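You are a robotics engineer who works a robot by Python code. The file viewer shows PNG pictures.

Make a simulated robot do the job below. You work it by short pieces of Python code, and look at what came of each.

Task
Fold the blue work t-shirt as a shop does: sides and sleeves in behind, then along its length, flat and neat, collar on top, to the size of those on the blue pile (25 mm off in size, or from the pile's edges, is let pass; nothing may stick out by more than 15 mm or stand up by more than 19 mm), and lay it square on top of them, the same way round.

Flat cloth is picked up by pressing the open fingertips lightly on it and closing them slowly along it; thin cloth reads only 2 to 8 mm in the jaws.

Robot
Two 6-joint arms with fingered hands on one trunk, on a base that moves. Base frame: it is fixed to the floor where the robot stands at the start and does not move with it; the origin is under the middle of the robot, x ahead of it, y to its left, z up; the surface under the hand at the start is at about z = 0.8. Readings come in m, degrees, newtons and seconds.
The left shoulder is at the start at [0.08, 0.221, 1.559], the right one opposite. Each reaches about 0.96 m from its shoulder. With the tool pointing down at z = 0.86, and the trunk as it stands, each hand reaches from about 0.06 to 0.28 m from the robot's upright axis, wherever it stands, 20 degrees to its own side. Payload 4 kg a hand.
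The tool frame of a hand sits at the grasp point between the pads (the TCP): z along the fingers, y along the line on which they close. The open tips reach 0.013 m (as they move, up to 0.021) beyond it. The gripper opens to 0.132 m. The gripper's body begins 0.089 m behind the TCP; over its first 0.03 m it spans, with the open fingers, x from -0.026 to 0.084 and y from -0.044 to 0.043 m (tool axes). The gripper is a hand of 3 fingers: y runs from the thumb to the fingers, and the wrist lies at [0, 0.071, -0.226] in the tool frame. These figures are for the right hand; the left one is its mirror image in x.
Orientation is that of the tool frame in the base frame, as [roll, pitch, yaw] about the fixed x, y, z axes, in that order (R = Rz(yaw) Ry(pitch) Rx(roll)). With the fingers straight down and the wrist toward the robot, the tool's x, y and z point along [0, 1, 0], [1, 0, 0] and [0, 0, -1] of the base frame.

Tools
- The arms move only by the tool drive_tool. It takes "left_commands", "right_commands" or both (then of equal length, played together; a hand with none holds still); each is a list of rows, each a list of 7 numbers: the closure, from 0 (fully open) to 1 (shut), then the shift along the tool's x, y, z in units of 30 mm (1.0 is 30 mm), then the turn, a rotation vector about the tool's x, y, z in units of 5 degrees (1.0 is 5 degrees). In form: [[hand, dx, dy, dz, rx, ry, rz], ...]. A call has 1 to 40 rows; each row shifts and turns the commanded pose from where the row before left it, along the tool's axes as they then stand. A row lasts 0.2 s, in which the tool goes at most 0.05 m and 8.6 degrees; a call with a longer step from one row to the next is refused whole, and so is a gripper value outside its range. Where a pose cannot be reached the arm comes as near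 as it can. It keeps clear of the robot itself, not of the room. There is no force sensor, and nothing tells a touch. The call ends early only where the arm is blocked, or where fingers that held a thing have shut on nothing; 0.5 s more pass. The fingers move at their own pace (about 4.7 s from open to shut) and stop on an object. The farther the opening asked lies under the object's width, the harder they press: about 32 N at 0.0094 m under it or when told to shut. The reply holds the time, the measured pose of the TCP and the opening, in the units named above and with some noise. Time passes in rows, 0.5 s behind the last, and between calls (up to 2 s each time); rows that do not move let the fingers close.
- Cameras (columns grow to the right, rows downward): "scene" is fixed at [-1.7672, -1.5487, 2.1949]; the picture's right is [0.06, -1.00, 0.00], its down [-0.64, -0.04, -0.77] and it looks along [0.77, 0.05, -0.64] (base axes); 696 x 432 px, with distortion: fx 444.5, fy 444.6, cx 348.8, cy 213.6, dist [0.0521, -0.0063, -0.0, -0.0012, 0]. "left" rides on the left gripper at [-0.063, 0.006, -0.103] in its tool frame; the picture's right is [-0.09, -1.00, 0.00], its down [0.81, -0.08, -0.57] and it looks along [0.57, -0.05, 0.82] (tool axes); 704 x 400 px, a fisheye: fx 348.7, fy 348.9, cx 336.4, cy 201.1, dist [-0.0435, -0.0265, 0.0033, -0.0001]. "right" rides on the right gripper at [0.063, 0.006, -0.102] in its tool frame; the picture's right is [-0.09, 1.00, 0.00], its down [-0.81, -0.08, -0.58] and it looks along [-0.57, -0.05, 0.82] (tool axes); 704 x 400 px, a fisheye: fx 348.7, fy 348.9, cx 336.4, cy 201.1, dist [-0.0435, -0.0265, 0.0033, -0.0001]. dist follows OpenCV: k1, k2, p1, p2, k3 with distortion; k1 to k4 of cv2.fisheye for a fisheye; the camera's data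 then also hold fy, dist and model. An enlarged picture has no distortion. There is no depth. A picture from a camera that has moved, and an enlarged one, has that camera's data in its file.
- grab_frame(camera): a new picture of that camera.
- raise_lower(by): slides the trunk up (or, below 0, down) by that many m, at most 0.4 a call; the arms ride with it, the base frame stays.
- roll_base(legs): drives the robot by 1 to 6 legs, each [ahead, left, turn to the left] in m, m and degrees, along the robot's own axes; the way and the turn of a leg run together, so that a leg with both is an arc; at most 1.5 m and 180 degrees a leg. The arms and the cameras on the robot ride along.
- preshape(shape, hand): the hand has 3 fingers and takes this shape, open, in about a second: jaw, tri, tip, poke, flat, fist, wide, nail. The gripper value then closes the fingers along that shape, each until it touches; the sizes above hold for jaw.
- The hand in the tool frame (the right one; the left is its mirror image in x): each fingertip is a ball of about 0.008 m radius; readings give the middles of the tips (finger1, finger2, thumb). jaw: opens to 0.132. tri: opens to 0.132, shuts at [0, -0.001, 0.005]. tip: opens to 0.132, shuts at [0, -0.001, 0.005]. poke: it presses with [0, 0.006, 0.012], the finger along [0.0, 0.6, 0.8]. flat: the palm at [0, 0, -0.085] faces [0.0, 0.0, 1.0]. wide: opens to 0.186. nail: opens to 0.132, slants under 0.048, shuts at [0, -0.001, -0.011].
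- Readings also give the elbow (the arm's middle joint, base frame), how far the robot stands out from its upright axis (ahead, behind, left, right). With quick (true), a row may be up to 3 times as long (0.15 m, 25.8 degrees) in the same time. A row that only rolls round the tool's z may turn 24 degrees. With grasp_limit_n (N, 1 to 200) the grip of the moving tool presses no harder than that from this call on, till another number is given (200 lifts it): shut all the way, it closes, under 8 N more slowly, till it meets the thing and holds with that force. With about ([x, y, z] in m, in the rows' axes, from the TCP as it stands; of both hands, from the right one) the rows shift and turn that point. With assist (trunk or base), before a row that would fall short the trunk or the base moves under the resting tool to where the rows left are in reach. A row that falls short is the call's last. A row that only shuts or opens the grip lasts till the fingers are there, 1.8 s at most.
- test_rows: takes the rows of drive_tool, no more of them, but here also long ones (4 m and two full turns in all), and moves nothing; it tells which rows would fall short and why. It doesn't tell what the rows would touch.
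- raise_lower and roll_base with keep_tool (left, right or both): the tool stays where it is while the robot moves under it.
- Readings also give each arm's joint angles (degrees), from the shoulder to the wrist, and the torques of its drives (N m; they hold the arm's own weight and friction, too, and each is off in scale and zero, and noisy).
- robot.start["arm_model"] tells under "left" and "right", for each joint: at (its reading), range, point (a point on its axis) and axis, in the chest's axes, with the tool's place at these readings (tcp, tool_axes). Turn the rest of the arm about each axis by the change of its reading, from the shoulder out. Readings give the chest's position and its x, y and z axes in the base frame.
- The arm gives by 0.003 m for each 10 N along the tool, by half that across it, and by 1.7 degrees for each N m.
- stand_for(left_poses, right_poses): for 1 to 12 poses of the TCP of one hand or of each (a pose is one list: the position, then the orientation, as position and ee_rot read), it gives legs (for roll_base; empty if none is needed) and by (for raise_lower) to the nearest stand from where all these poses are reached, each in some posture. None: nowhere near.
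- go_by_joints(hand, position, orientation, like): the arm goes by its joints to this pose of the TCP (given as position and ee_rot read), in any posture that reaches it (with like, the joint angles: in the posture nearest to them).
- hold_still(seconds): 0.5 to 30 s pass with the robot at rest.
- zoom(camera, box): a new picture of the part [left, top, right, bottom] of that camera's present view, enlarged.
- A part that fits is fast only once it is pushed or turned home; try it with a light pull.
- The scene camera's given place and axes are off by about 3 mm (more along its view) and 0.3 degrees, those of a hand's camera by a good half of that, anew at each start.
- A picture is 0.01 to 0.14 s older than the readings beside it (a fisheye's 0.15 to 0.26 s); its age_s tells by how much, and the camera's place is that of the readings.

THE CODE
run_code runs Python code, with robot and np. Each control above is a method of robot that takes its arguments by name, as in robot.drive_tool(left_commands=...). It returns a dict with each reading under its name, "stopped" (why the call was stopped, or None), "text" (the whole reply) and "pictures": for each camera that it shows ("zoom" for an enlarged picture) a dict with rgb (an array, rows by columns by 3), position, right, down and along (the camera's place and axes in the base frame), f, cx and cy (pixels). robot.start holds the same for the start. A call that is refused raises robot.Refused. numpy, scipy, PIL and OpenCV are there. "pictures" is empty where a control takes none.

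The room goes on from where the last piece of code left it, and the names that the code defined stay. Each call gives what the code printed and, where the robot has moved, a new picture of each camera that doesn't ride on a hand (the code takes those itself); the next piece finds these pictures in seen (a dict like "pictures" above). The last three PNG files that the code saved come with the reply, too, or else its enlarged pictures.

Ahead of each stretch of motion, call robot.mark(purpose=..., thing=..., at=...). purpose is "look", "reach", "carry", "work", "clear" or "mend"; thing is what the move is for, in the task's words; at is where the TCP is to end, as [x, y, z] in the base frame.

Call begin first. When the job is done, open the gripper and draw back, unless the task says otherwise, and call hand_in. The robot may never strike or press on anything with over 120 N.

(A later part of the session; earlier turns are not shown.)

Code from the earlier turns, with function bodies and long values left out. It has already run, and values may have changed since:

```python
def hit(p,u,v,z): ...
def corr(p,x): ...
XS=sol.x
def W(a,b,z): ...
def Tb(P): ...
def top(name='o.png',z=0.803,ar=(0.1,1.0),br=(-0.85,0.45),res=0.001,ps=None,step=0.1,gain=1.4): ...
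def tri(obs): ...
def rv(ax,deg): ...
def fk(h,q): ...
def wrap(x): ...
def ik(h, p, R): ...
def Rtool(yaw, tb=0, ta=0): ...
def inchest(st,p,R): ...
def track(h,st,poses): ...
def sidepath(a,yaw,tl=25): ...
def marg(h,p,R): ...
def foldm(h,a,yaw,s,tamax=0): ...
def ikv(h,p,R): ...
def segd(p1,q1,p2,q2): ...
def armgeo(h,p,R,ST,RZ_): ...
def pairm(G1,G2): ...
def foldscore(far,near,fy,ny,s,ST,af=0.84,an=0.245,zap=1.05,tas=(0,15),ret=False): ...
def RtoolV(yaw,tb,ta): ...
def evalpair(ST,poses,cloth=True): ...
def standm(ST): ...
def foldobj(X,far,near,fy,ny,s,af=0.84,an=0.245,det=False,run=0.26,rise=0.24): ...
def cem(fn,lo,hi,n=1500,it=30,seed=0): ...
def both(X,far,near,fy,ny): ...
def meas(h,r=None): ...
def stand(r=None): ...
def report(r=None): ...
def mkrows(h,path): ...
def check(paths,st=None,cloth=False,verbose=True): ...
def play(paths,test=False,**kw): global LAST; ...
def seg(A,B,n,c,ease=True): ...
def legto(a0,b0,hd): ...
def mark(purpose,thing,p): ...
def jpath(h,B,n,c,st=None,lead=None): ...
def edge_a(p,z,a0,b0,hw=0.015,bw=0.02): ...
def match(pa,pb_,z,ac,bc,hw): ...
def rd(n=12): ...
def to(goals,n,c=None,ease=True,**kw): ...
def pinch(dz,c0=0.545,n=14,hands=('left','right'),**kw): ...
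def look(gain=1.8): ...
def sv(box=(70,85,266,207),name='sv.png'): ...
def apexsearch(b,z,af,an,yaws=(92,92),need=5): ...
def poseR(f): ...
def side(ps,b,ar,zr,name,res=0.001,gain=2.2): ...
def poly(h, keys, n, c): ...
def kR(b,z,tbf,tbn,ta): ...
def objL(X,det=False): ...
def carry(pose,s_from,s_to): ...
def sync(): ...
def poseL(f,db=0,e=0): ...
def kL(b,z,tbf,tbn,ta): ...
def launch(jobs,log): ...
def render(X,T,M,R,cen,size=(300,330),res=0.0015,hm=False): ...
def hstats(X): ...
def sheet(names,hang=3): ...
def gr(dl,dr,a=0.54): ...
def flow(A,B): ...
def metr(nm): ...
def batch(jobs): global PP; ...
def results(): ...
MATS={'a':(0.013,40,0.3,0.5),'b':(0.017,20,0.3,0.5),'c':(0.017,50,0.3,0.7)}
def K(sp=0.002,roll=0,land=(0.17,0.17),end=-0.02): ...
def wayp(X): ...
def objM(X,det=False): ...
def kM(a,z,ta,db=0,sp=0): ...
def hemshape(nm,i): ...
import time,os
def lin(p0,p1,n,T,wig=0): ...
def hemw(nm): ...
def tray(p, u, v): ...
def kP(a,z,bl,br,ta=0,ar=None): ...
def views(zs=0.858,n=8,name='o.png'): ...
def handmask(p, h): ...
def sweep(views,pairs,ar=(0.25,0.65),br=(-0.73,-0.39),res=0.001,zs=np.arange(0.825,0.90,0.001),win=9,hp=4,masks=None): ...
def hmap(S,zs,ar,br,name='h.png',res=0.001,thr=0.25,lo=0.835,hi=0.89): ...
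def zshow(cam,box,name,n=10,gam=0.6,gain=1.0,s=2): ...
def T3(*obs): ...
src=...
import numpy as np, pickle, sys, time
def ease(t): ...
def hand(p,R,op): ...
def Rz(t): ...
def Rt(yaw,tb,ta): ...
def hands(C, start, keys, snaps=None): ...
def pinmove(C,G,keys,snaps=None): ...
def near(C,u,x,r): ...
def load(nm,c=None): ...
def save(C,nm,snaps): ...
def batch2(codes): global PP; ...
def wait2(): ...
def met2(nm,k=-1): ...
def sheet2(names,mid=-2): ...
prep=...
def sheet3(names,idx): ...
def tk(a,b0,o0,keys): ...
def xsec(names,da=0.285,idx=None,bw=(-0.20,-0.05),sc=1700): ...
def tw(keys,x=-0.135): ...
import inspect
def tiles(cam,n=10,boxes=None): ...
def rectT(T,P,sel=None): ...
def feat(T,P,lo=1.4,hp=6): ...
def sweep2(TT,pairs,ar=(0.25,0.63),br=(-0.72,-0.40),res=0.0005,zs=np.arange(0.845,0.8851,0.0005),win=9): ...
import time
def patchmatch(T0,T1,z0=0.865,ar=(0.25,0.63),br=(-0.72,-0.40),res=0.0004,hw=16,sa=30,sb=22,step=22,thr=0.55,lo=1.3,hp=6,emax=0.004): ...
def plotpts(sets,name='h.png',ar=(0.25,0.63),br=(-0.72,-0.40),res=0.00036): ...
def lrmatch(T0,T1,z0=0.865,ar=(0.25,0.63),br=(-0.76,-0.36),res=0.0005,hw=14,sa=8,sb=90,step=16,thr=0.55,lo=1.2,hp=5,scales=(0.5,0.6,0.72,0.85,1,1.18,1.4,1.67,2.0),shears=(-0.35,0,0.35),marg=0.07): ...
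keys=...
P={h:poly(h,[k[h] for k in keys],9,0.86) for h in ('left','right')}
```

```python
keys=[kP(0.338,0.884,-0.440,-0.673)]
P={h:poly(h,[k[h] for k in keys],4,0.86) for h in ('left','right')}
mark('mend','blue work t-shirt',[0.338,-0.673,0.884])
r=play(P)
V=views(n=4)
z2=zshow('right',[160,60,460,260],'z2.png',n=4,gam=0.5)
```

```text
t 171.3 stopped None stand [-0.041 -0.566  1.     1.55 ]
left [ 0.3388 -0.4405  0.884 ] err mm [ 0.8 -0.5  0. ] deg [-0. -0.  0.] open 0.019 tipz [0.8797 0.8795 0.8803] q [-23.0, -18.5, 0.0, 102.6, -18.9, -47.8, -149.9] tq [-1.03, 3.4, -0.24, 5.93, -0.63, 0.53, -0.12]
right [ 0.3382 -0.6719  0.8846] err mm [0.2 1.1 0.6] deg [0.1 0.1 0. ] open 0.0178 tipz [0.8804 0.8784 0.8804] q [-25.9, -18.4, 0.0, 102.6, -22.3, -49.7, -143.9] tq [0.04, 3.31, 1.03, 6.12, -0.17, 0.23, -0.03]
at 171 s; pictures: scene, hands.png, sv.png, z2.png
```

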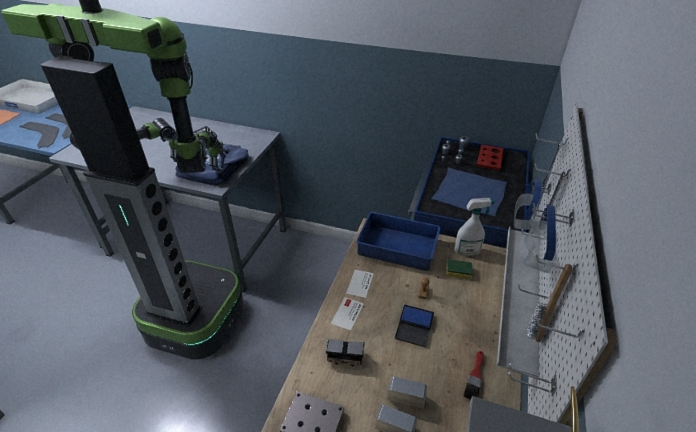

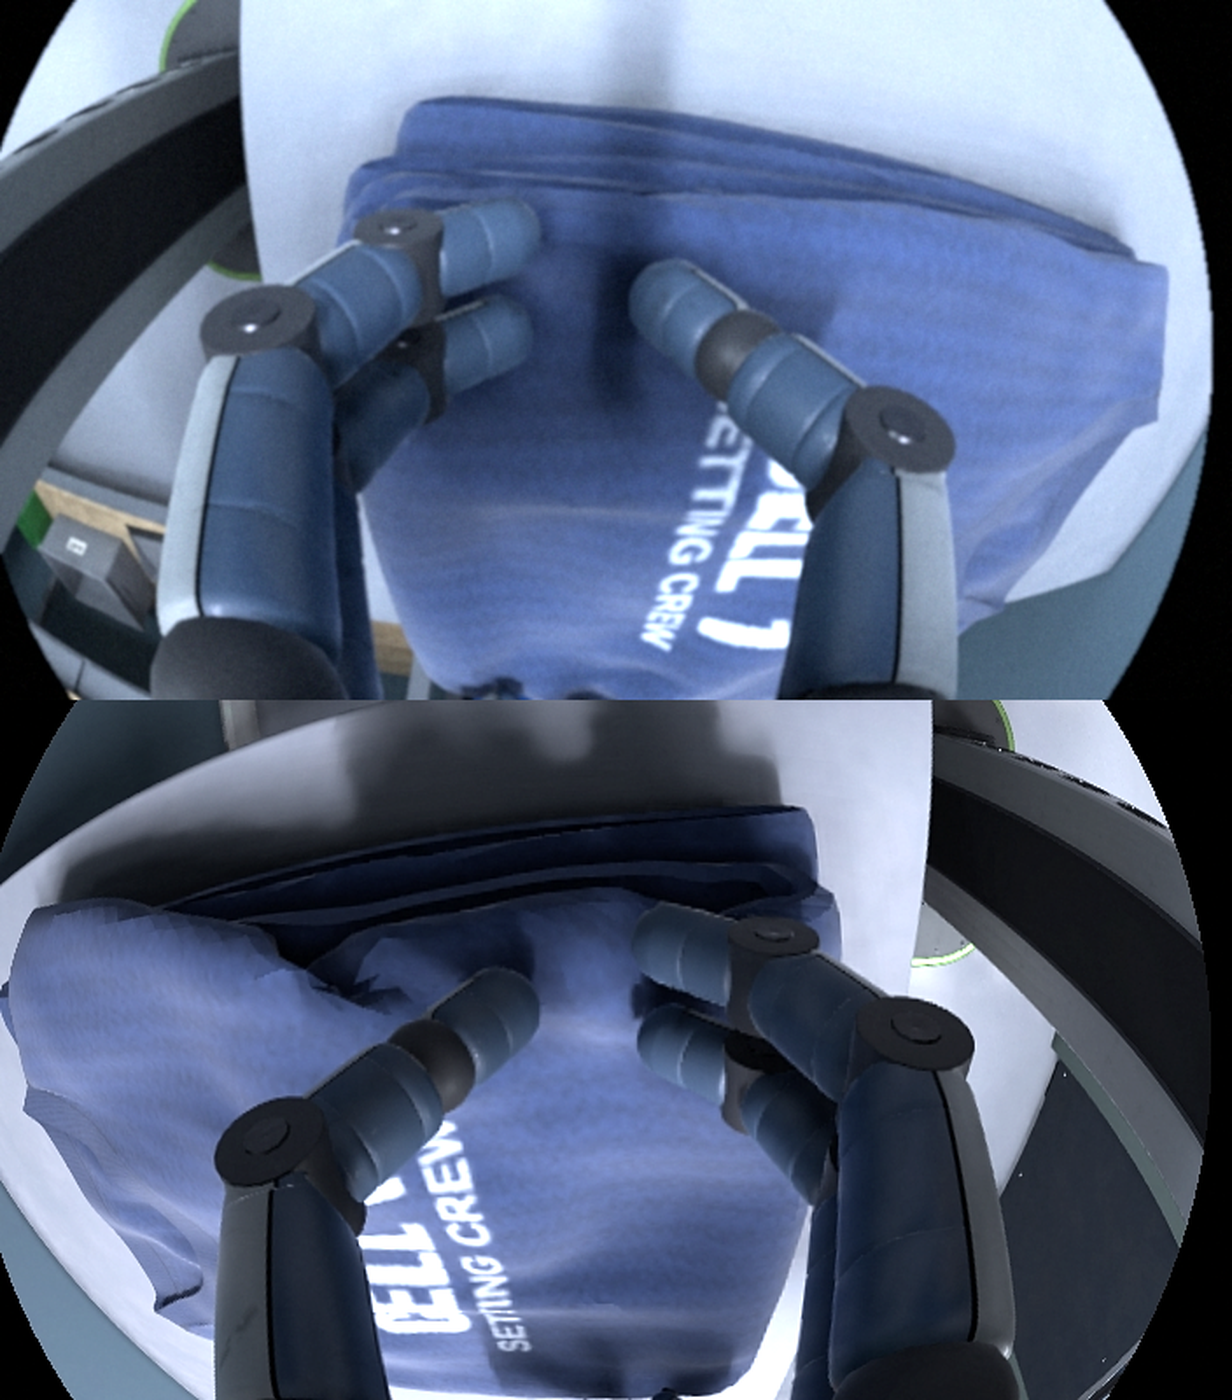

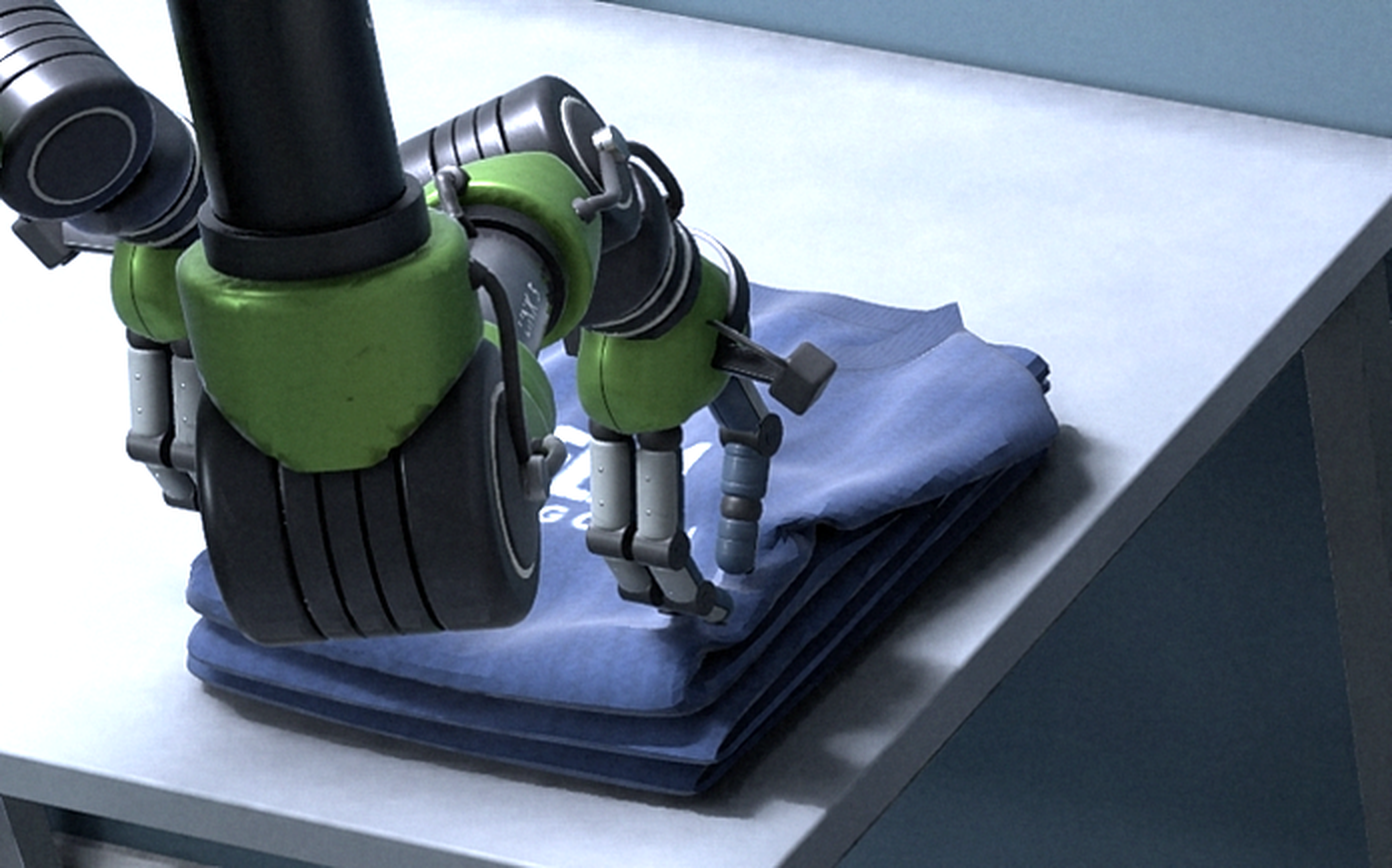

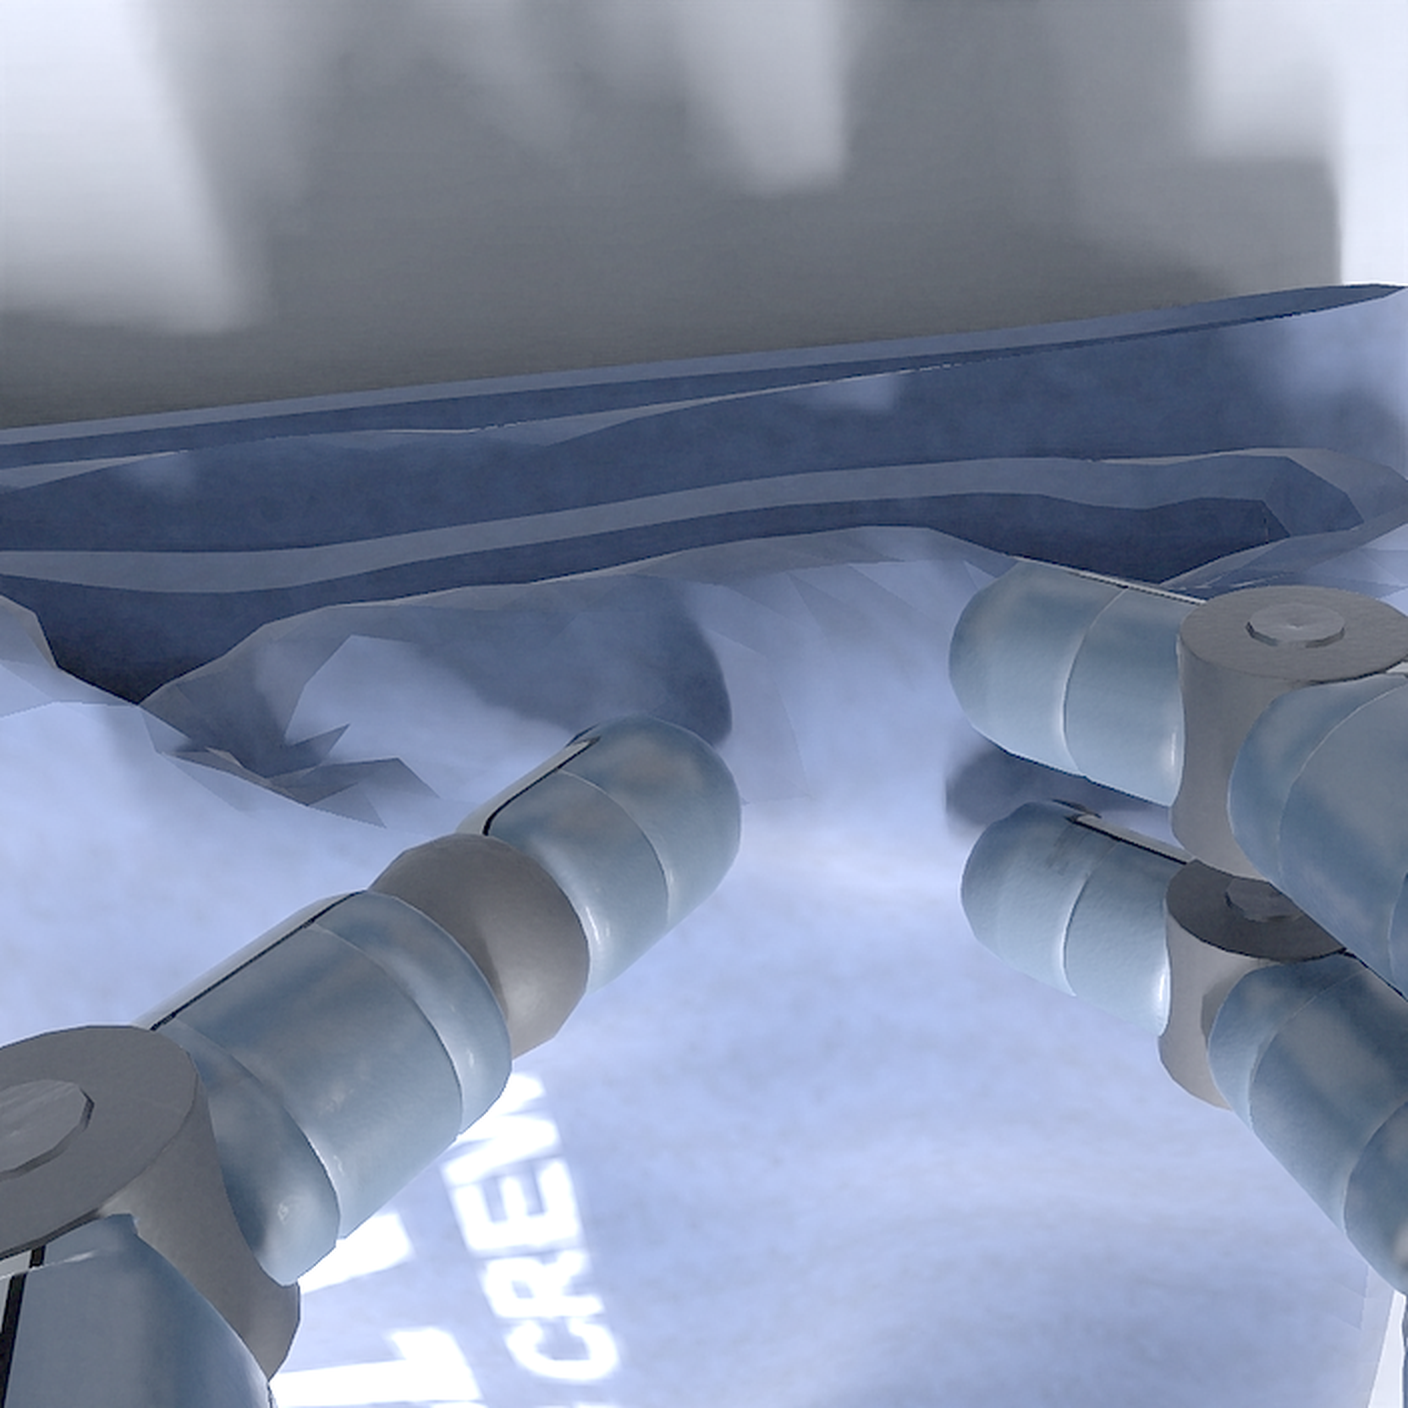

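```python
keys=[kP(0.338,0.915,-0.440,-0.673)]
P={h:poly(h,[k[h] for k in keys],3,0.86) for h in ('left','right')}
mark('mend','blue work t-shirt',[0.338,-0.673,0.915])
r=play(P)
V=views(n=4)
```

```text
t 172.3 stopped None stand [-0.041 -0.566  1.     1.55 ]
left [ 0.338  -0.4402  0.9155] err mm [-0.  -0.2  0.5] deg [-0. -0.  0.] open 0.019 tipz [0.9112 0.911  0.9118] q [-23.0, -19.4, 0.0, 108.6, -17.7, -52.6, -151.9] tq [-0.94, 2.49, -0.71, 6.67, -0.51, 0.51, -0.18]
right [ 0.338  -0.6721  0.915 ] err mm [-0.   0.9  0. ] deg [0.1 0.1 0. ] open 0.0178 tipz [0.9108 0.9088 0.9108] q [-25.8, -19.1, 0.0, 108.4, -20.8, -54.3, -146.2] tq [0.79, 2.5, 1.27, 6.47, -0.24, 0.24, -0.02]
at 172 s; pictures: scene, o.png, hands.png, sv.png
```

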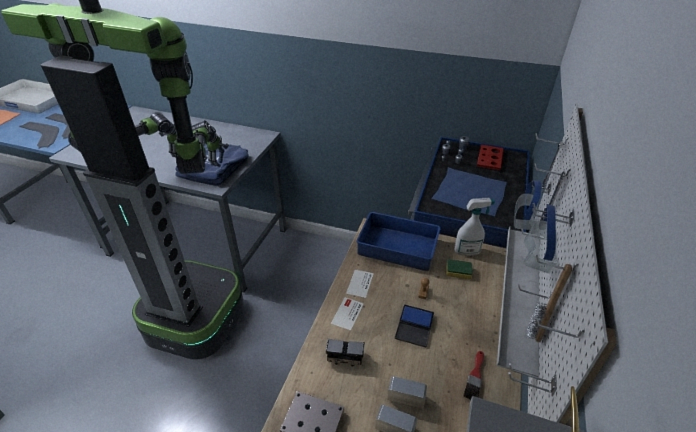

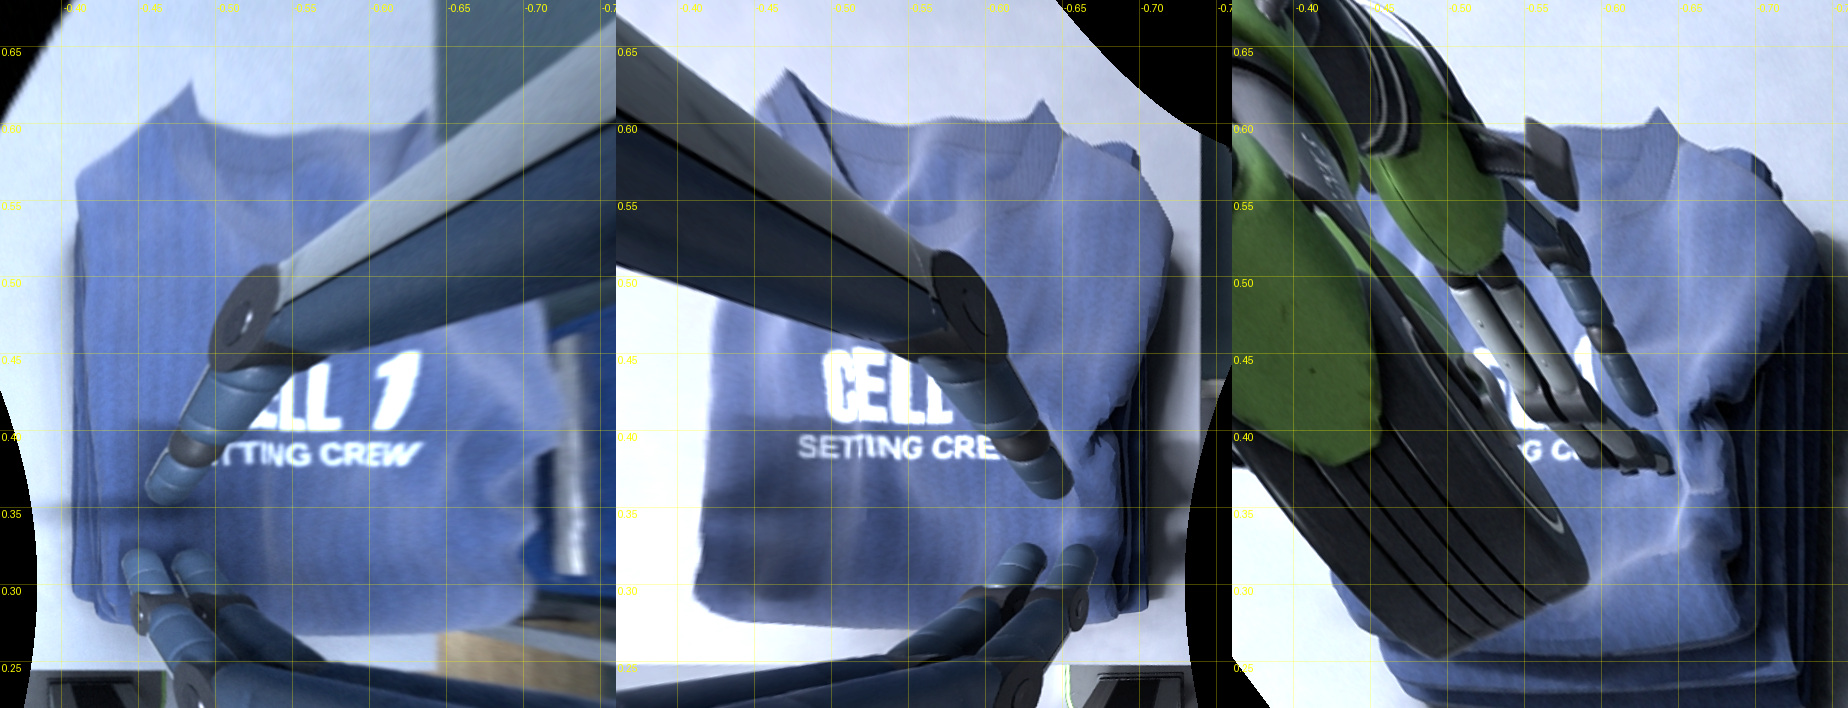

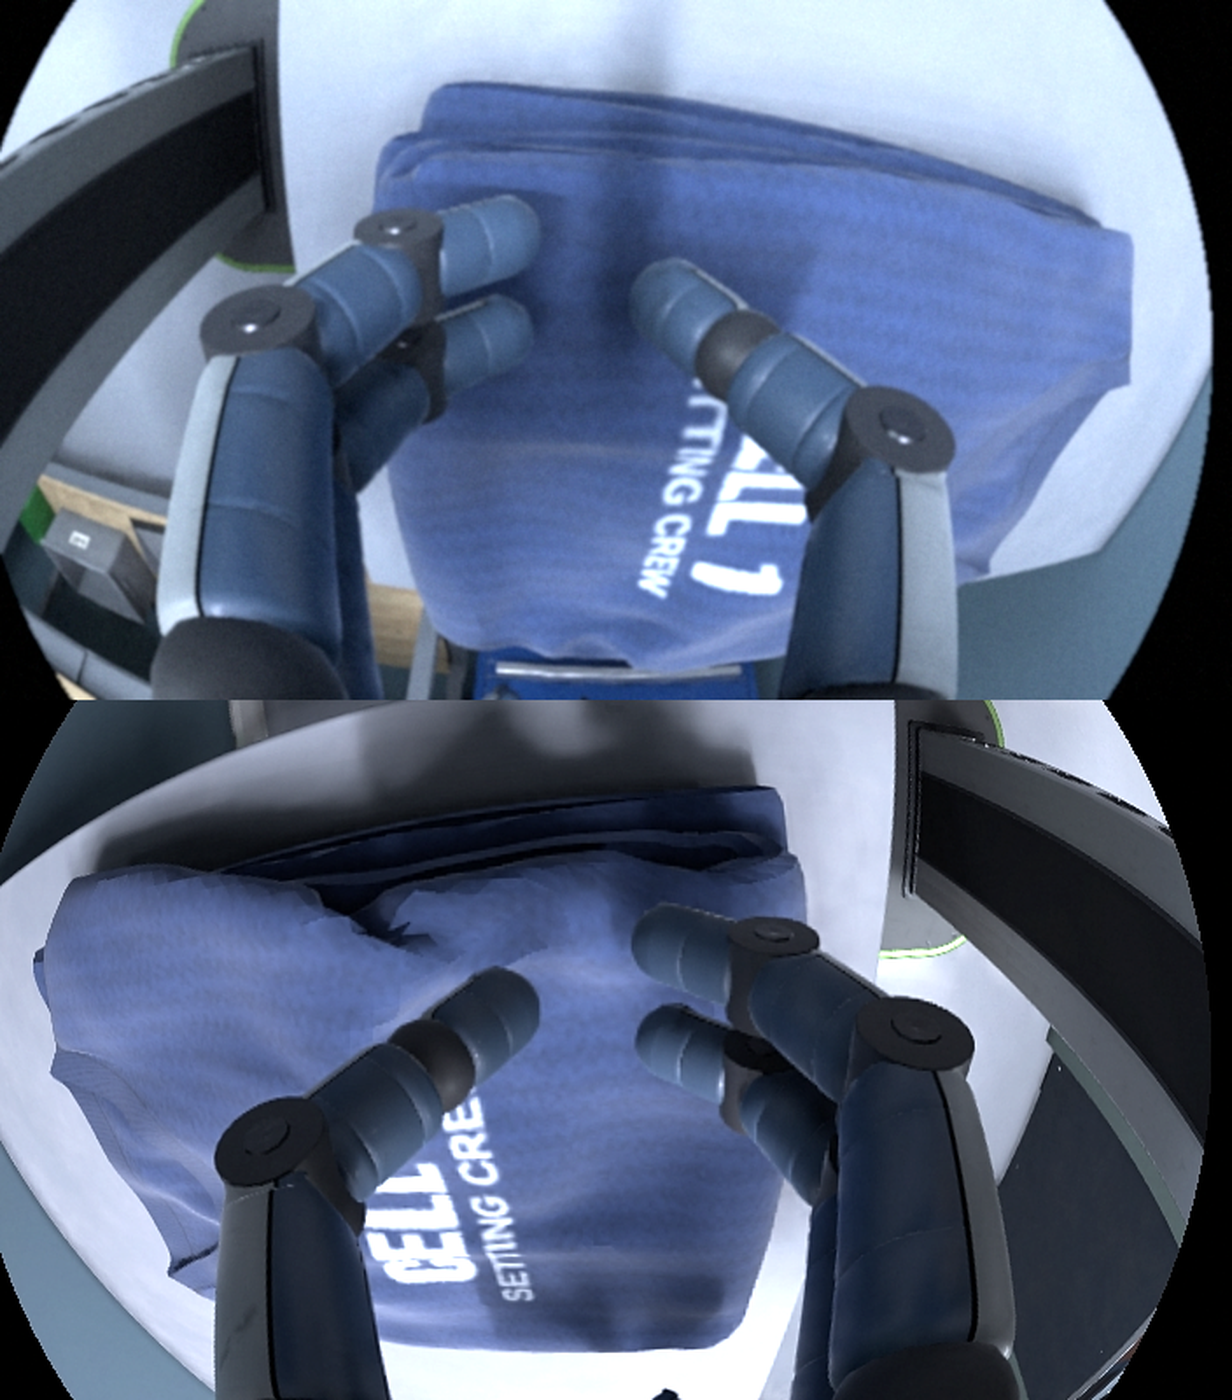

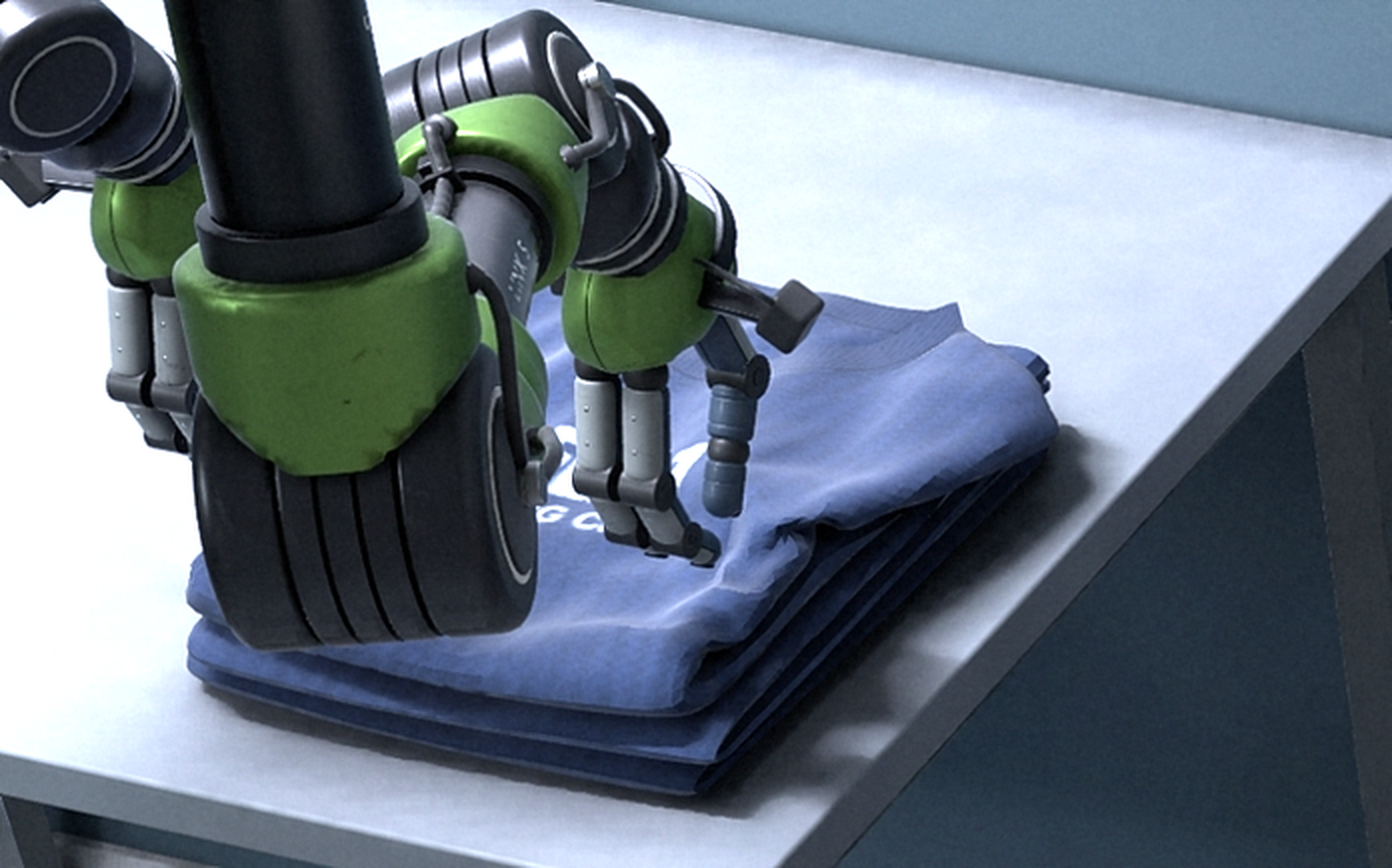

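```python
t0=time.time()
TL2=tiles('left',8); TR2=tiles('right',5)
q2=np.vstack([lrmatch(TL2,TR2,ar=(0.25,0.63)),lrmatch(TR2,TL2,ar=(0.25,0.63))*[1,1,1,1,-1]])
med=np.median(q2[:,4]); print(len(q2),med,time.time()-t0)
def clean(q,tol=0.0012,r=0.014,dz=0.005,k=3):
    med=np.median(q[:,4]); q=q[np.abs(q[:,4]-med)<tol]
    D=np.linalg.norm(q[:,None,:2]-q[None,:,:2],axis=2); ok=((D<r)&(np.abs(q[:,None,2]-q[None,:,2])<dz)).sum(1)>=k
    return q[ok]
plotpts([clean(q2)])
z1=corr(zshow('scene',[205,142,255,186],'z1.png',n=12,gam=0.55),XS)
z2=zshow('right',[20,60,330,300],'z2.png',n=4,gam=0.55)
```

```text
480 -0.0030372872835958114 59.51945114135742
at 172 s; pictures: h.png, z1.png, z2.png
```

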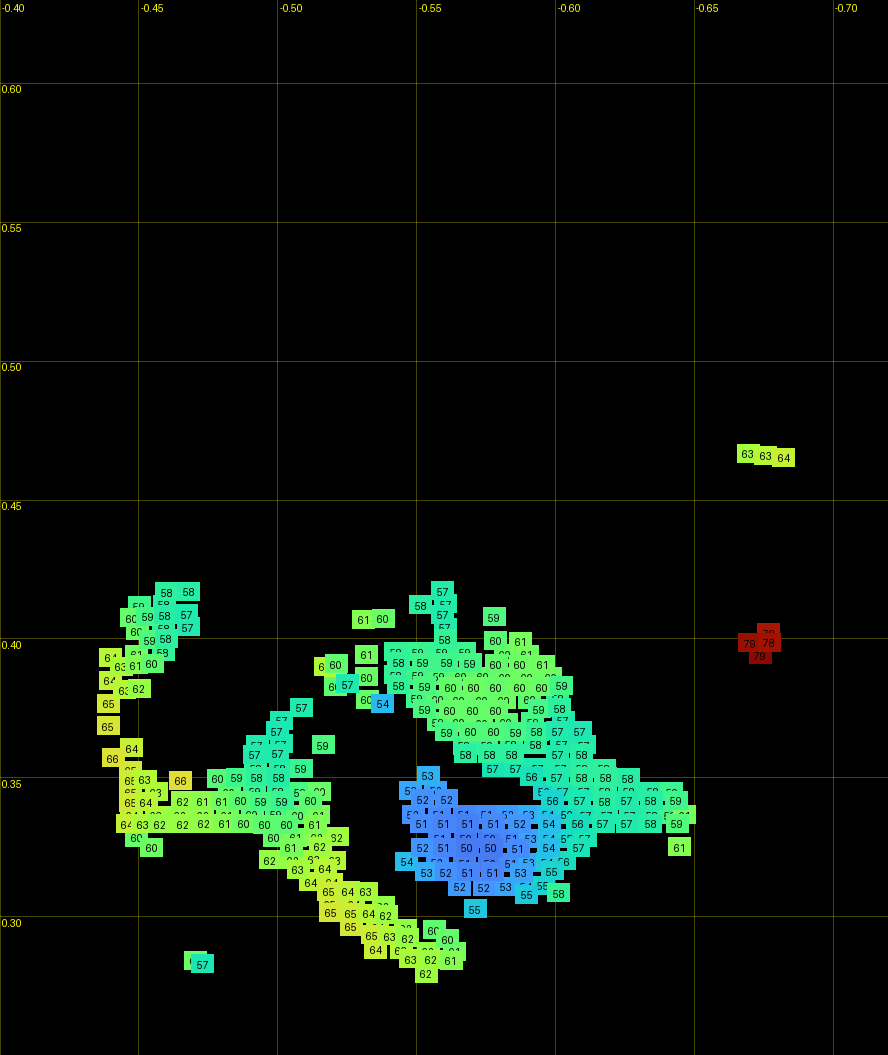

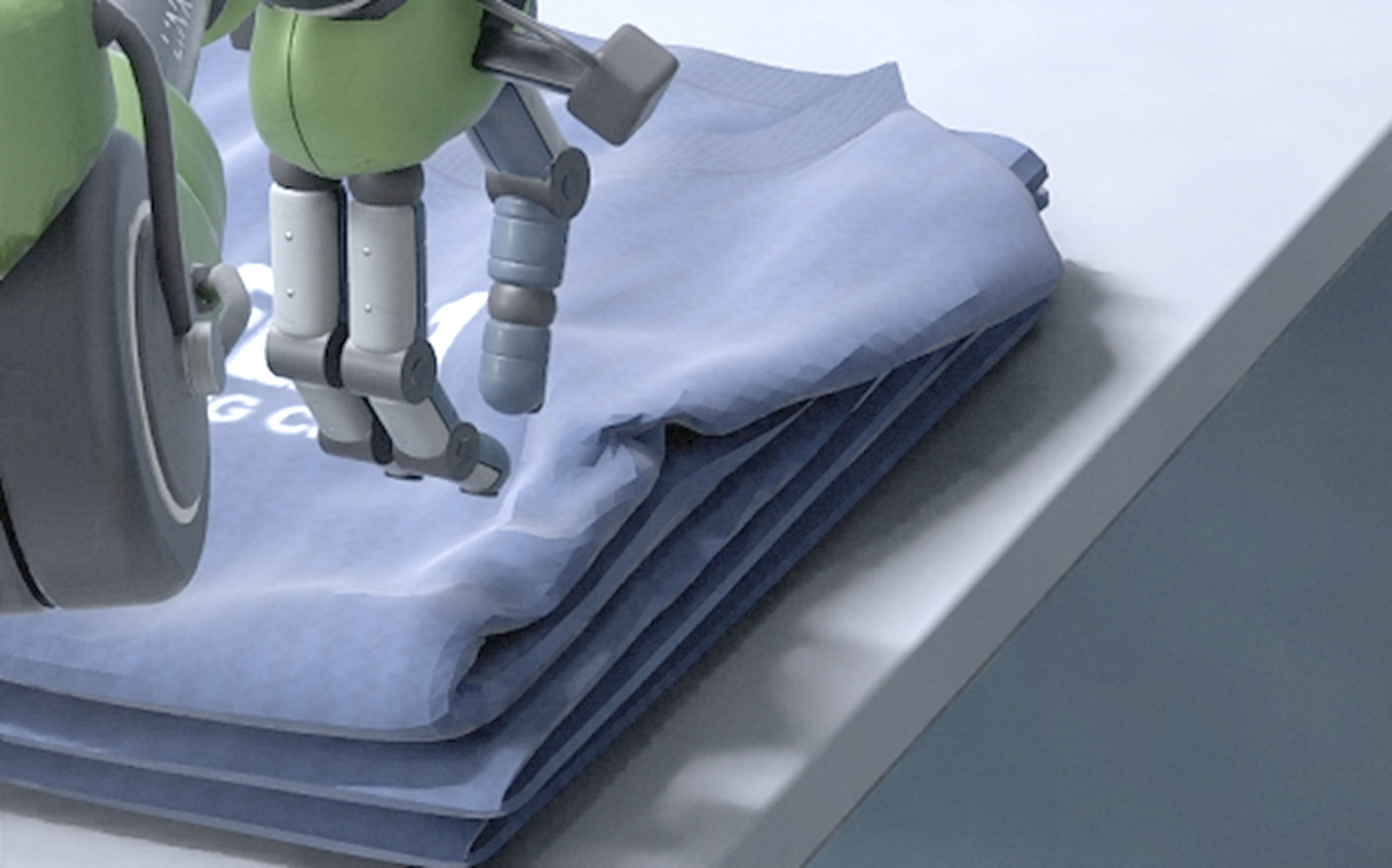

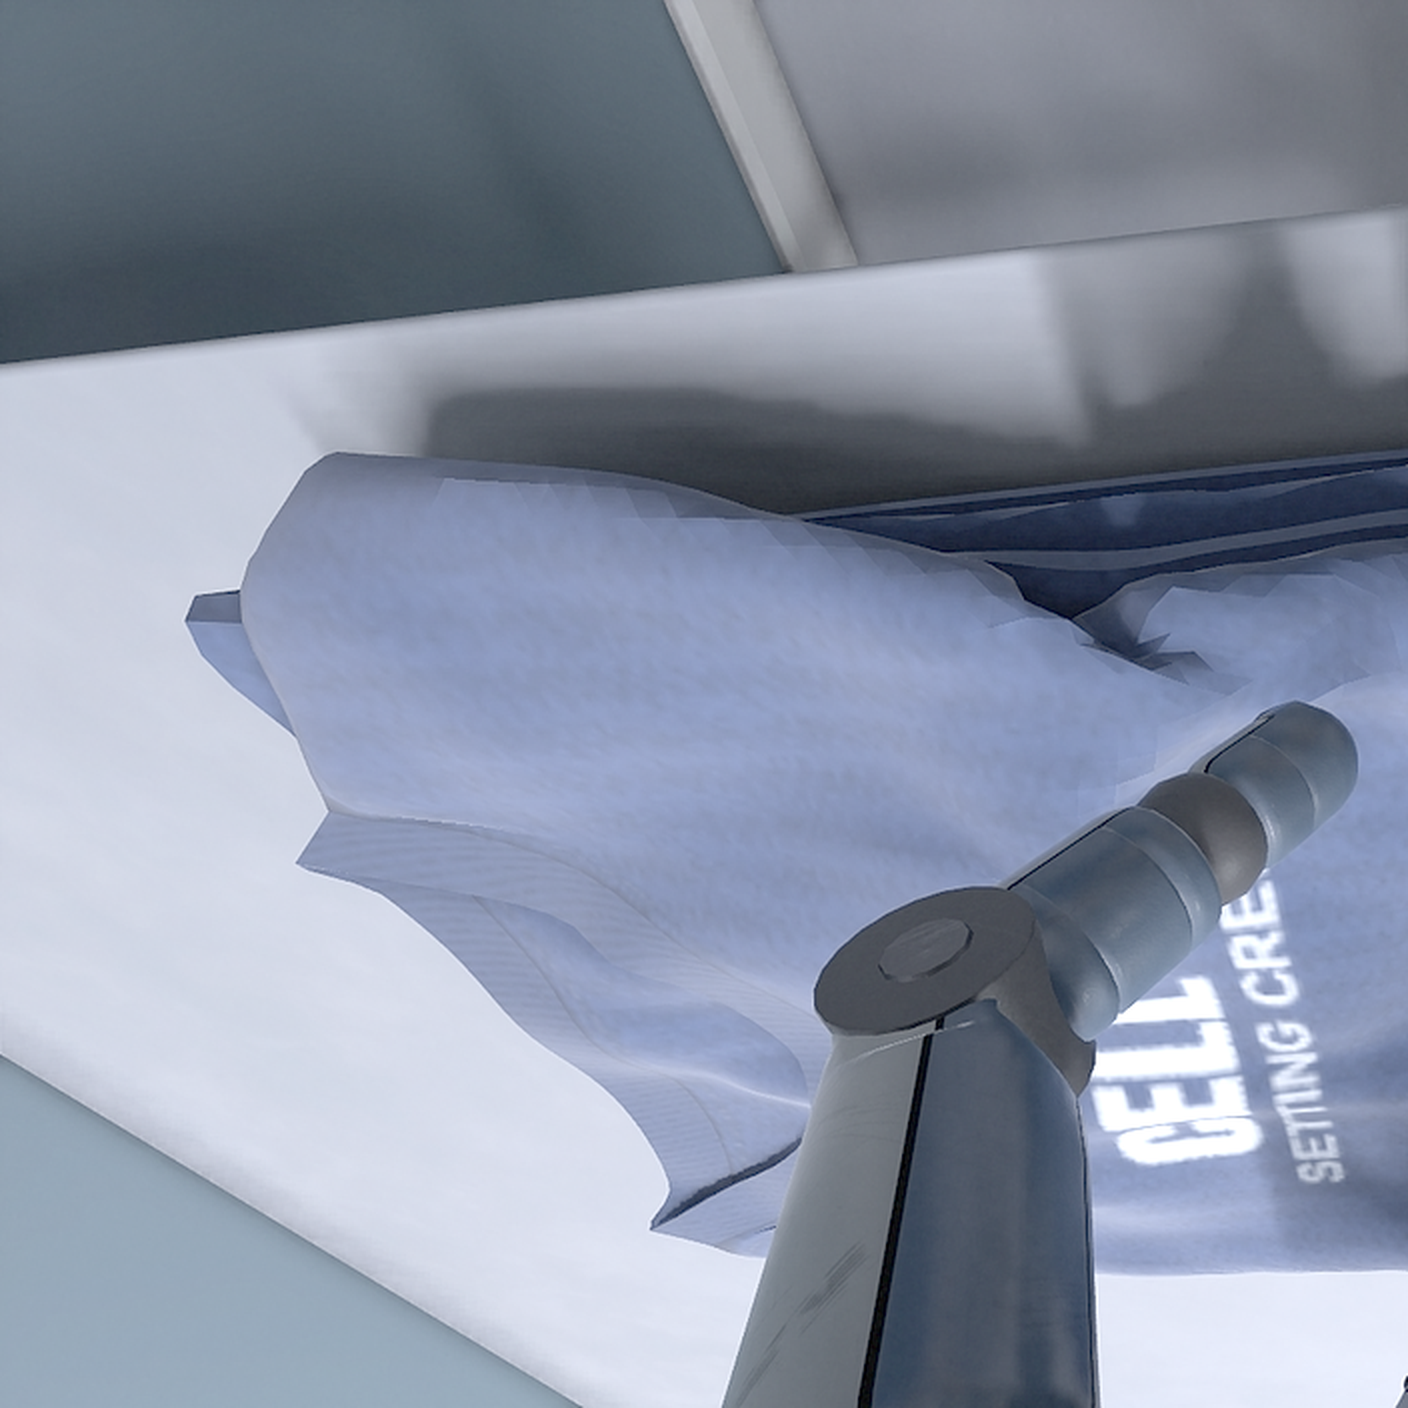

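```python
for nm,a_,b_ in (('peek top',(186,623),(1028,150)),('peek low',(195,596),(1046,163)),('shoulder corner',(335,453),(1062,268)),('shoulder mid',(243,580),(1020,180)),('collar peak',(297,863),(895,62)),('collar seam',(330,810),(908,105)),('kink',(1073,618),(664,424)),('kink2',(1140,652),(615,438))):
    print(nm,T3((z2,a_[0]/2,a_[1]/2),(z1,b_[0]/2,b_[1]/2)))
for u,v in ((335,453),(480,463),(650,478),(800,520),(950,552),(1015,575)):
    print((u,v),[Tb(hit(z2,u/2,v/2,z)).round(3) for z in (0.835,0.845,0.855)])
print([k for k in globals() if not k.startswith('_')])
```

```text
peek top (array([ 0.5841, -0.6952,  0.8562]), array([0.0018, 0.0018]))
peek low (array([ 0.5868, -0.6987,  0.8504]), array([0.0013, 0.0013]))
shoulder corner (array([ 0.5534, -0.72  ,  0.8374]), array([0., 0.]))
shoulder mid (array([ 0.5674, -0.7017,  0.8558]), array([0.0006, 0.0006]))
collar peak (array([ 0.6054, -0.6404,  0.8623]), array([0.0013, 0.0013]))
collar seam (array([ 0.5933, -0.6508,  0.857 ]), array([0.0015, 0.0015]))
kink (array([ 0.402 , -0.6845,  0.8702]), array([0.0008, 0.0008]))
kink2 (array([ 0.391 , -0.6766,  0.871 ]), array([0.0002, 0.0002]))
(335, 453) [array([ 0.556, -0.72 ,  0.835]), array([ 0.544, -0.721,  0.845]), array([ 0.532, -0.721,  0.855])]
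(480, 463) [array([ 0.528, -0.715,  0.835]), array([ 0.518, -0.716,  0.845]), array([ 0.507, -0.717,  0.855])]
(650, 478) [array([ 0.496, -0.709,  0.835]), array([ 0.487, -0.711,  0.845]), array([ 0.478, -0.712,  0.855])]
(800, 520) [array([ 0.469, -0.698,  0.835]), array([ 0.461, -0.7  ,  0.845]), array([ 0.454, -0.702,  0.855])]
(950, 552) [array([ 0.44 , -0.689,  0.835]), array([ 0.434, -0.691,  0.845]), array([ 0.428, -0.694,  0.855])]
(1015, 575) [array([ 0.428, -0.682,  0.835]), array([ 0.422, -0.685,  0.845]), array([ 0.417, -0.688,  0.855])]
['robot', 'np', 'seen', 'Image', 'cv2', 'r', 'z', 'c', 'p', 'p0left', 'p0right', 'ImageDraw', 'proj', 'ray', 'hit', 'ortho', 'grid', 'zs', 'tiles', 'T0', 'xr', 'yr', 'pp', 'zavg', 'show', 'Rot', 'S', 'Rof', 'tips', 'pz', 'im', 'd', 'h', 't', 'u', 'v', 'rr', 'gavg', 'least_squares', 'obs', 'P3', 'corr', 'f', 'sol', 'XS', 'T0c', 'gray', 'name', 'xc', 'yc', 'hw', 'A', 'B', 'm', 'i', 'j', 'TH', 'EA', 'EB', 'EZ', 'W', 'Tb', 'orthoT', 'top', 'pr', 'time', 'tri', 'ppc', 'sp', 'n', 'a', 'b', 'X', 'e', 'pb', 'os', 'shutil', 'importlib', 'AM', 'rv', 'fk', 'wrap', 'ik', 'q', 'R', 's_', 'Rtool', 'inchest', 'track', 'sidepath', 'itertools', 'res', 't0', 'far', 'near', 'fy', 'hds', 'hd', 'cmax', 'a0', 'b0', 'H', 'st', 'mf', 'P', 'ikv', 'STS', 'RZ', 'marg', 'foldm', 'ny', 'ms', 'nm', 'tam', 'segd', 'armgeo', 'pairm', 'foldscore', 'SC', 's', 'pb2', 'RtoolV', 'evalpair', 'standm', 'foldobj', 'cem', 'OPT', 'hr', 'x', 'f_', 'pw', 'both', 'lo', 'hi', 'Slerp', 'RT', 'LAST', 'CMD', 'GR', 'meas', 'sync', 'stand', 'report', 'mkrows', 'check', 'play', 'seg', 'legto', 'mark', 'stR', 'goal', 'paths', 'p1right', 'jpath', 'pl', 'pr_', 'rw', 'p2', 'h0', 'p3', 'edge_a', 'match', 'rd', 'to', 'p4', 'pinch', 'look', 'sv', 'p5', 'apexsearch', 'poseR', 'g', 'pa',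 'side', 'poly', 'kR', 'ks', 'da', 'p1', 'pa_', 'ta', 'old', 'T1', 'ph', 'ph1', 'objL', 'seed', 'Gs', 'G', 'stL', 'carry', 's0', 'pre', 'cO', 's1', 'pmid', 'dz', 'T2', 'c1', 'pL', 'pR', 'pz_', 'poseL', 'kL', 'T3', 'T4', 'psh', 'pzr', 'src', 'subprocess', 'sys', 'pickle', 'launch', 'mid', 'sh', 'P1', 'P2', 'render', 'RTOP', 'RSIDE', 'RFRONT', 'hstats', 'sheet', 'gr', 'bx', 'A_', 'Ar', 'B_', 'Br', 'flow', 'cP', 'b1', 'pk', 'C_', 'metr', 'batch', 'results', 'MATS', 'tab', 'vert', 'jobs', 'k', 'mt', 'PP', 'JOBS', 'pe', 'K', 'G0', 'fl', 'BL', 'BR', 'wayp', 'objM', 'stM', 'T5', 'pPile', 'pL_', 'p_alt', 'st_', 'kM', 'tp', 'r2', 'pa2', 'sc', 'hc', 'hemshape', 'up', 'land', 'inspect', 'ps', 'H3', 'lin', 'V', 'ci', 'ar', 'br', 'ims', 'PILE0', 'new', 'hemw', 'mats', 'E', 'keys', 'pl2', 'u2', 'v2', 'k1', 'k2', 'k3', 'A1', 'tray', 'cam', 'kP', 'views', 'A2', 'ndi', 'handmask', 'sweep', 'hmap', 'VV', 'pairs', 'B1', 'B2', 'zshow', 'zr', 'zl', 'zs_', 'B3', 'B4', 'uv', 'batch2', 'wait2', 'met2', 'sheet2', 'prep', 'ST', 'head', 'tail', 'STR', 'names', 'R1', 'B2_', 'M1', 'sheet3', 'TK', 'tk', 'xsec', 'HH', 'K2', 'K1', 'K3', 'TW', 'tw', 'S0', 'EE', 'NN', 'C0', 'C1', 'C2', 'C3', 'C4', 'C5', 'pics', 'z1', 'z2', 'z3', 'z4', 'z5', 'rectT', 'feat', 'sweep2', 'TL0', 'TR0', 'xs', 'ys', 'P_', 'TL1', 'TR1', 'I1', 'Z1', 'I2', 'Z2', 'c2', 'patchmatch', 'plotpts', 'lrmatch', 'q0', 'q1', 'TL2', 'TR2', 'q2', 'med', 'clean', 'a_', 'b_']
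at 172 s; pictures: none, as the robot has not moved
```

```python
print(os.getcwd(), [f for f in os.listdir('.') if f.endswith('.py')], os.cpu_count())
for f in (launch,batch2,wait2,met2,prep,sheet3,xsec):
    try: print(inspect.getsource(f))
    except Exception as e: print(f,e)
print(type(src),len(src))
print(MATS)
for nm in ('TK','TW','STR','ST','tk','tw','K1','K2','K3','S0','HH','names','R1','M1'):
    v=globals()[nm]; print(nm,type(v), (list(v.keys())[:20] if isinstance(v,dict) else (len(v) if hasattr(v,'__len__') else '')))
```

```text
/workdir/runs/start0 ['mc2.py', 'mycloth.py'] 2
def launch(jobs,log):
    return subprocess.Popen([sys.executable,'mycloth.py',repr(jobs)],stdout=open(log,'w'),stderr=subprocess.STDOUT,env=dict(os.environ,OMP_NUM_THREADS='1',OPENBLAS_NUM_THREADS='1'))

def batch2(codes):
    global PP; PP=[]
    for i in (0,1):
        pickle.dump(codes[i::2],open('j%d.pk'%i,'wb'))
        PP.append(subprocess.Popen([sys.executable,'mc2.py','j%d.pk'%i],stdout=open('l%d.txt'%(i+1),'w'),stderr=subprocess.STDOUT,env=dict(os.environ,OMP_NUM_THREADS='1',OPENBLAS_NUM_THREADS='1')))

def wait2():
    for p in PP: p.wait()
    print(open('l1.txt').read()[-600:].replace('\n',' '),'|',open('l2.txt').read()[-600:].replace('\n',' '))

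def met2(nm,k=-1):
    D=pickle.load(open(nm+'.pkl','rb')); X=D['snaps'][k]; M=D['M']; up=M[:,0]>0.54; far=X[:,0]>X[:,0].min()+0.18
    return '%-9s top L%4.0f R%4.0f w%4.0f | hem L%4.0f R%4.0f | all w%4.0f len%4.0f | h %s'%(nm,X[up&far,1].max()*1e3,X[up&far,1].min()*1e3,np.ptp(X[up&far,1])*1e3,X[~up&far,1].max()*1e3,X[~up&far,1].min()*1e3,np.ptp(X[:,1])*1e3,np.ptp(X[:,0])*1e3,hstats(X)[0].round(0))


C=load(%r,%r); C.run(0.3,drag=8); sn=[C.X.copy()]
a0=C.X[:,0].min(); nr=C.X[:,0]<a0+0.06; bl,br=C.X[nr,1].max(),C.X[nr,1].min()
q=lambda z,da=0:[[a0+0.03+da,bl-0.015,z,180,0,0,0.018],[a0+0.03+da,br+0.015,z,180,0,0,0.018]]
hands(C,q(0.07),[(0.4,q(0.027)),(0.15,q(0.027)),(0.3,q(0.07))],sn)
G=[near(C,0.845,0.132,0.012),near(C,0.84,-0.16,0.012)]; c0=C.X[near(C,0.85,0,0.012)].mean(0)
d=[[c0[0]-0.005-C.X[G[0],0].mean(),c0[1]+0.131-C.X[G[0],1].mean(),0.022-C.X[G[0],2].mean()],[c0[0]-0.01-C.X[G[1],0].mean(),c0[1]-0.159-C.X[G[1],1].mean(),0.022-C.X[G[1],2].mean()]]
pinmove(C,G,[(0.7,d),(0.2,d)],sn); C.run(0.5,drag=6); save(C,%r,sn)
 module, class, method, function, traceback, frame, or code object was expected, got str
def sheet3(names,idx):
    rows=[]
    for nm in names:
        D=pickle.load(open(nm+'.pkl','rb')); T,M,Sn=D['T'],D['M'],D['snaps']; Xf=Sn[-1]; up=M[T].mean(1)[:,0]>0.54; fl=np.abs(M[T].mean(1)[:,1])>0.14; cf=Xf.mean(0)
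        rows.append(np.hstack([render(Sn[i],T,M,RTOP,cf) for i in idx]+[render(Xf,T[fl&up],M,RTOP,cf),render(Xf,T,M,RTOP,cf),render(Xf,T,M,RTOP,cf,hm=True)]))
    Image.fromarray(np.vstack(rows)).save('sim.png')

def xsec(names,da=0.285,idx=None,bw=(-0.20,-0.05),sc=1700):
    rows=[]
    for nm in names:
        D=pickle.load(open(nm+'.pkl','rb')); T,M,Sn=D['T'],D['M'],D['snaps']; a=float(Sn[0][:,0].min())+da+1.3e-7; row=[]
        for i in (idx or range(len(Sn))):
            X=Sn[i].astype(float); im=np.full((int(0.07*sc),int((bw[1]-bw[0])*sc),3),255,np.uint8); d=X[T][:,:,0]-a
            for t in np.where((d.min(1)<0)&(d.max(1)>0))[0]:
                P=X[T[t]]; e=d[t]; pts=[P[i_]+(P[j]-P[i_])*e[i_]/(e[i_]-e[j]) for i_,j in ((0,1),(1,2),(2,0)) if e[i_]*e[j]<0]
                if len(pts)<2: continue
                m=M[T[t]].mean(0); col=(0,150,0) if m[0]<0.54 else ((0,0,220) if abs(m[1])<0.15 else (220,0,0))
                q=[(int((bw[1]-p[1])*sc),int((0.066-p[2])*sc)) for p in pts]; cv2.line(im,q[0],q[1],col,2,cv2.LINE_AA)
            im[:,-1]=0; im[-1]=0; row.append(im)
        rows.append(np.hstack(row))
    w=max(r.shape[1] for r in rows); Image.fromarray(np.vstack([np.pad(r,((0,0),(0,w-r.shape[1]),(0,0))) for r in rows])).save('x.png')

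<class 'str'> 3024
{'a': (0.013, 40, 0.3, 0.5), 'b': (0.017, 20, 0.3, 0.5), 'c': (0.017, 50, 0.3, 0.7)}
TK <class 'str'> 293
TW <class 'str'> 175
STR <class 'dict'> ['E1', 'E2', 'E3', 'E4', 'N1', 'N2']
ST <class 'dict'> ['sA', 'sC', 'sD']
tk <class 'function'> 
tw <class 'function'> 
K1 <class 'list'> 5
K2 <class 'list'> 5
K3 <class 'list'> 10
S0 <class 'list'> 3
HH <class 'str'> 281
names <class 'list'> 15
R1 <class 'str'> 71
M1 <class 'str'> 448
at 172 s; pictures: none, as the robot has not moved
```

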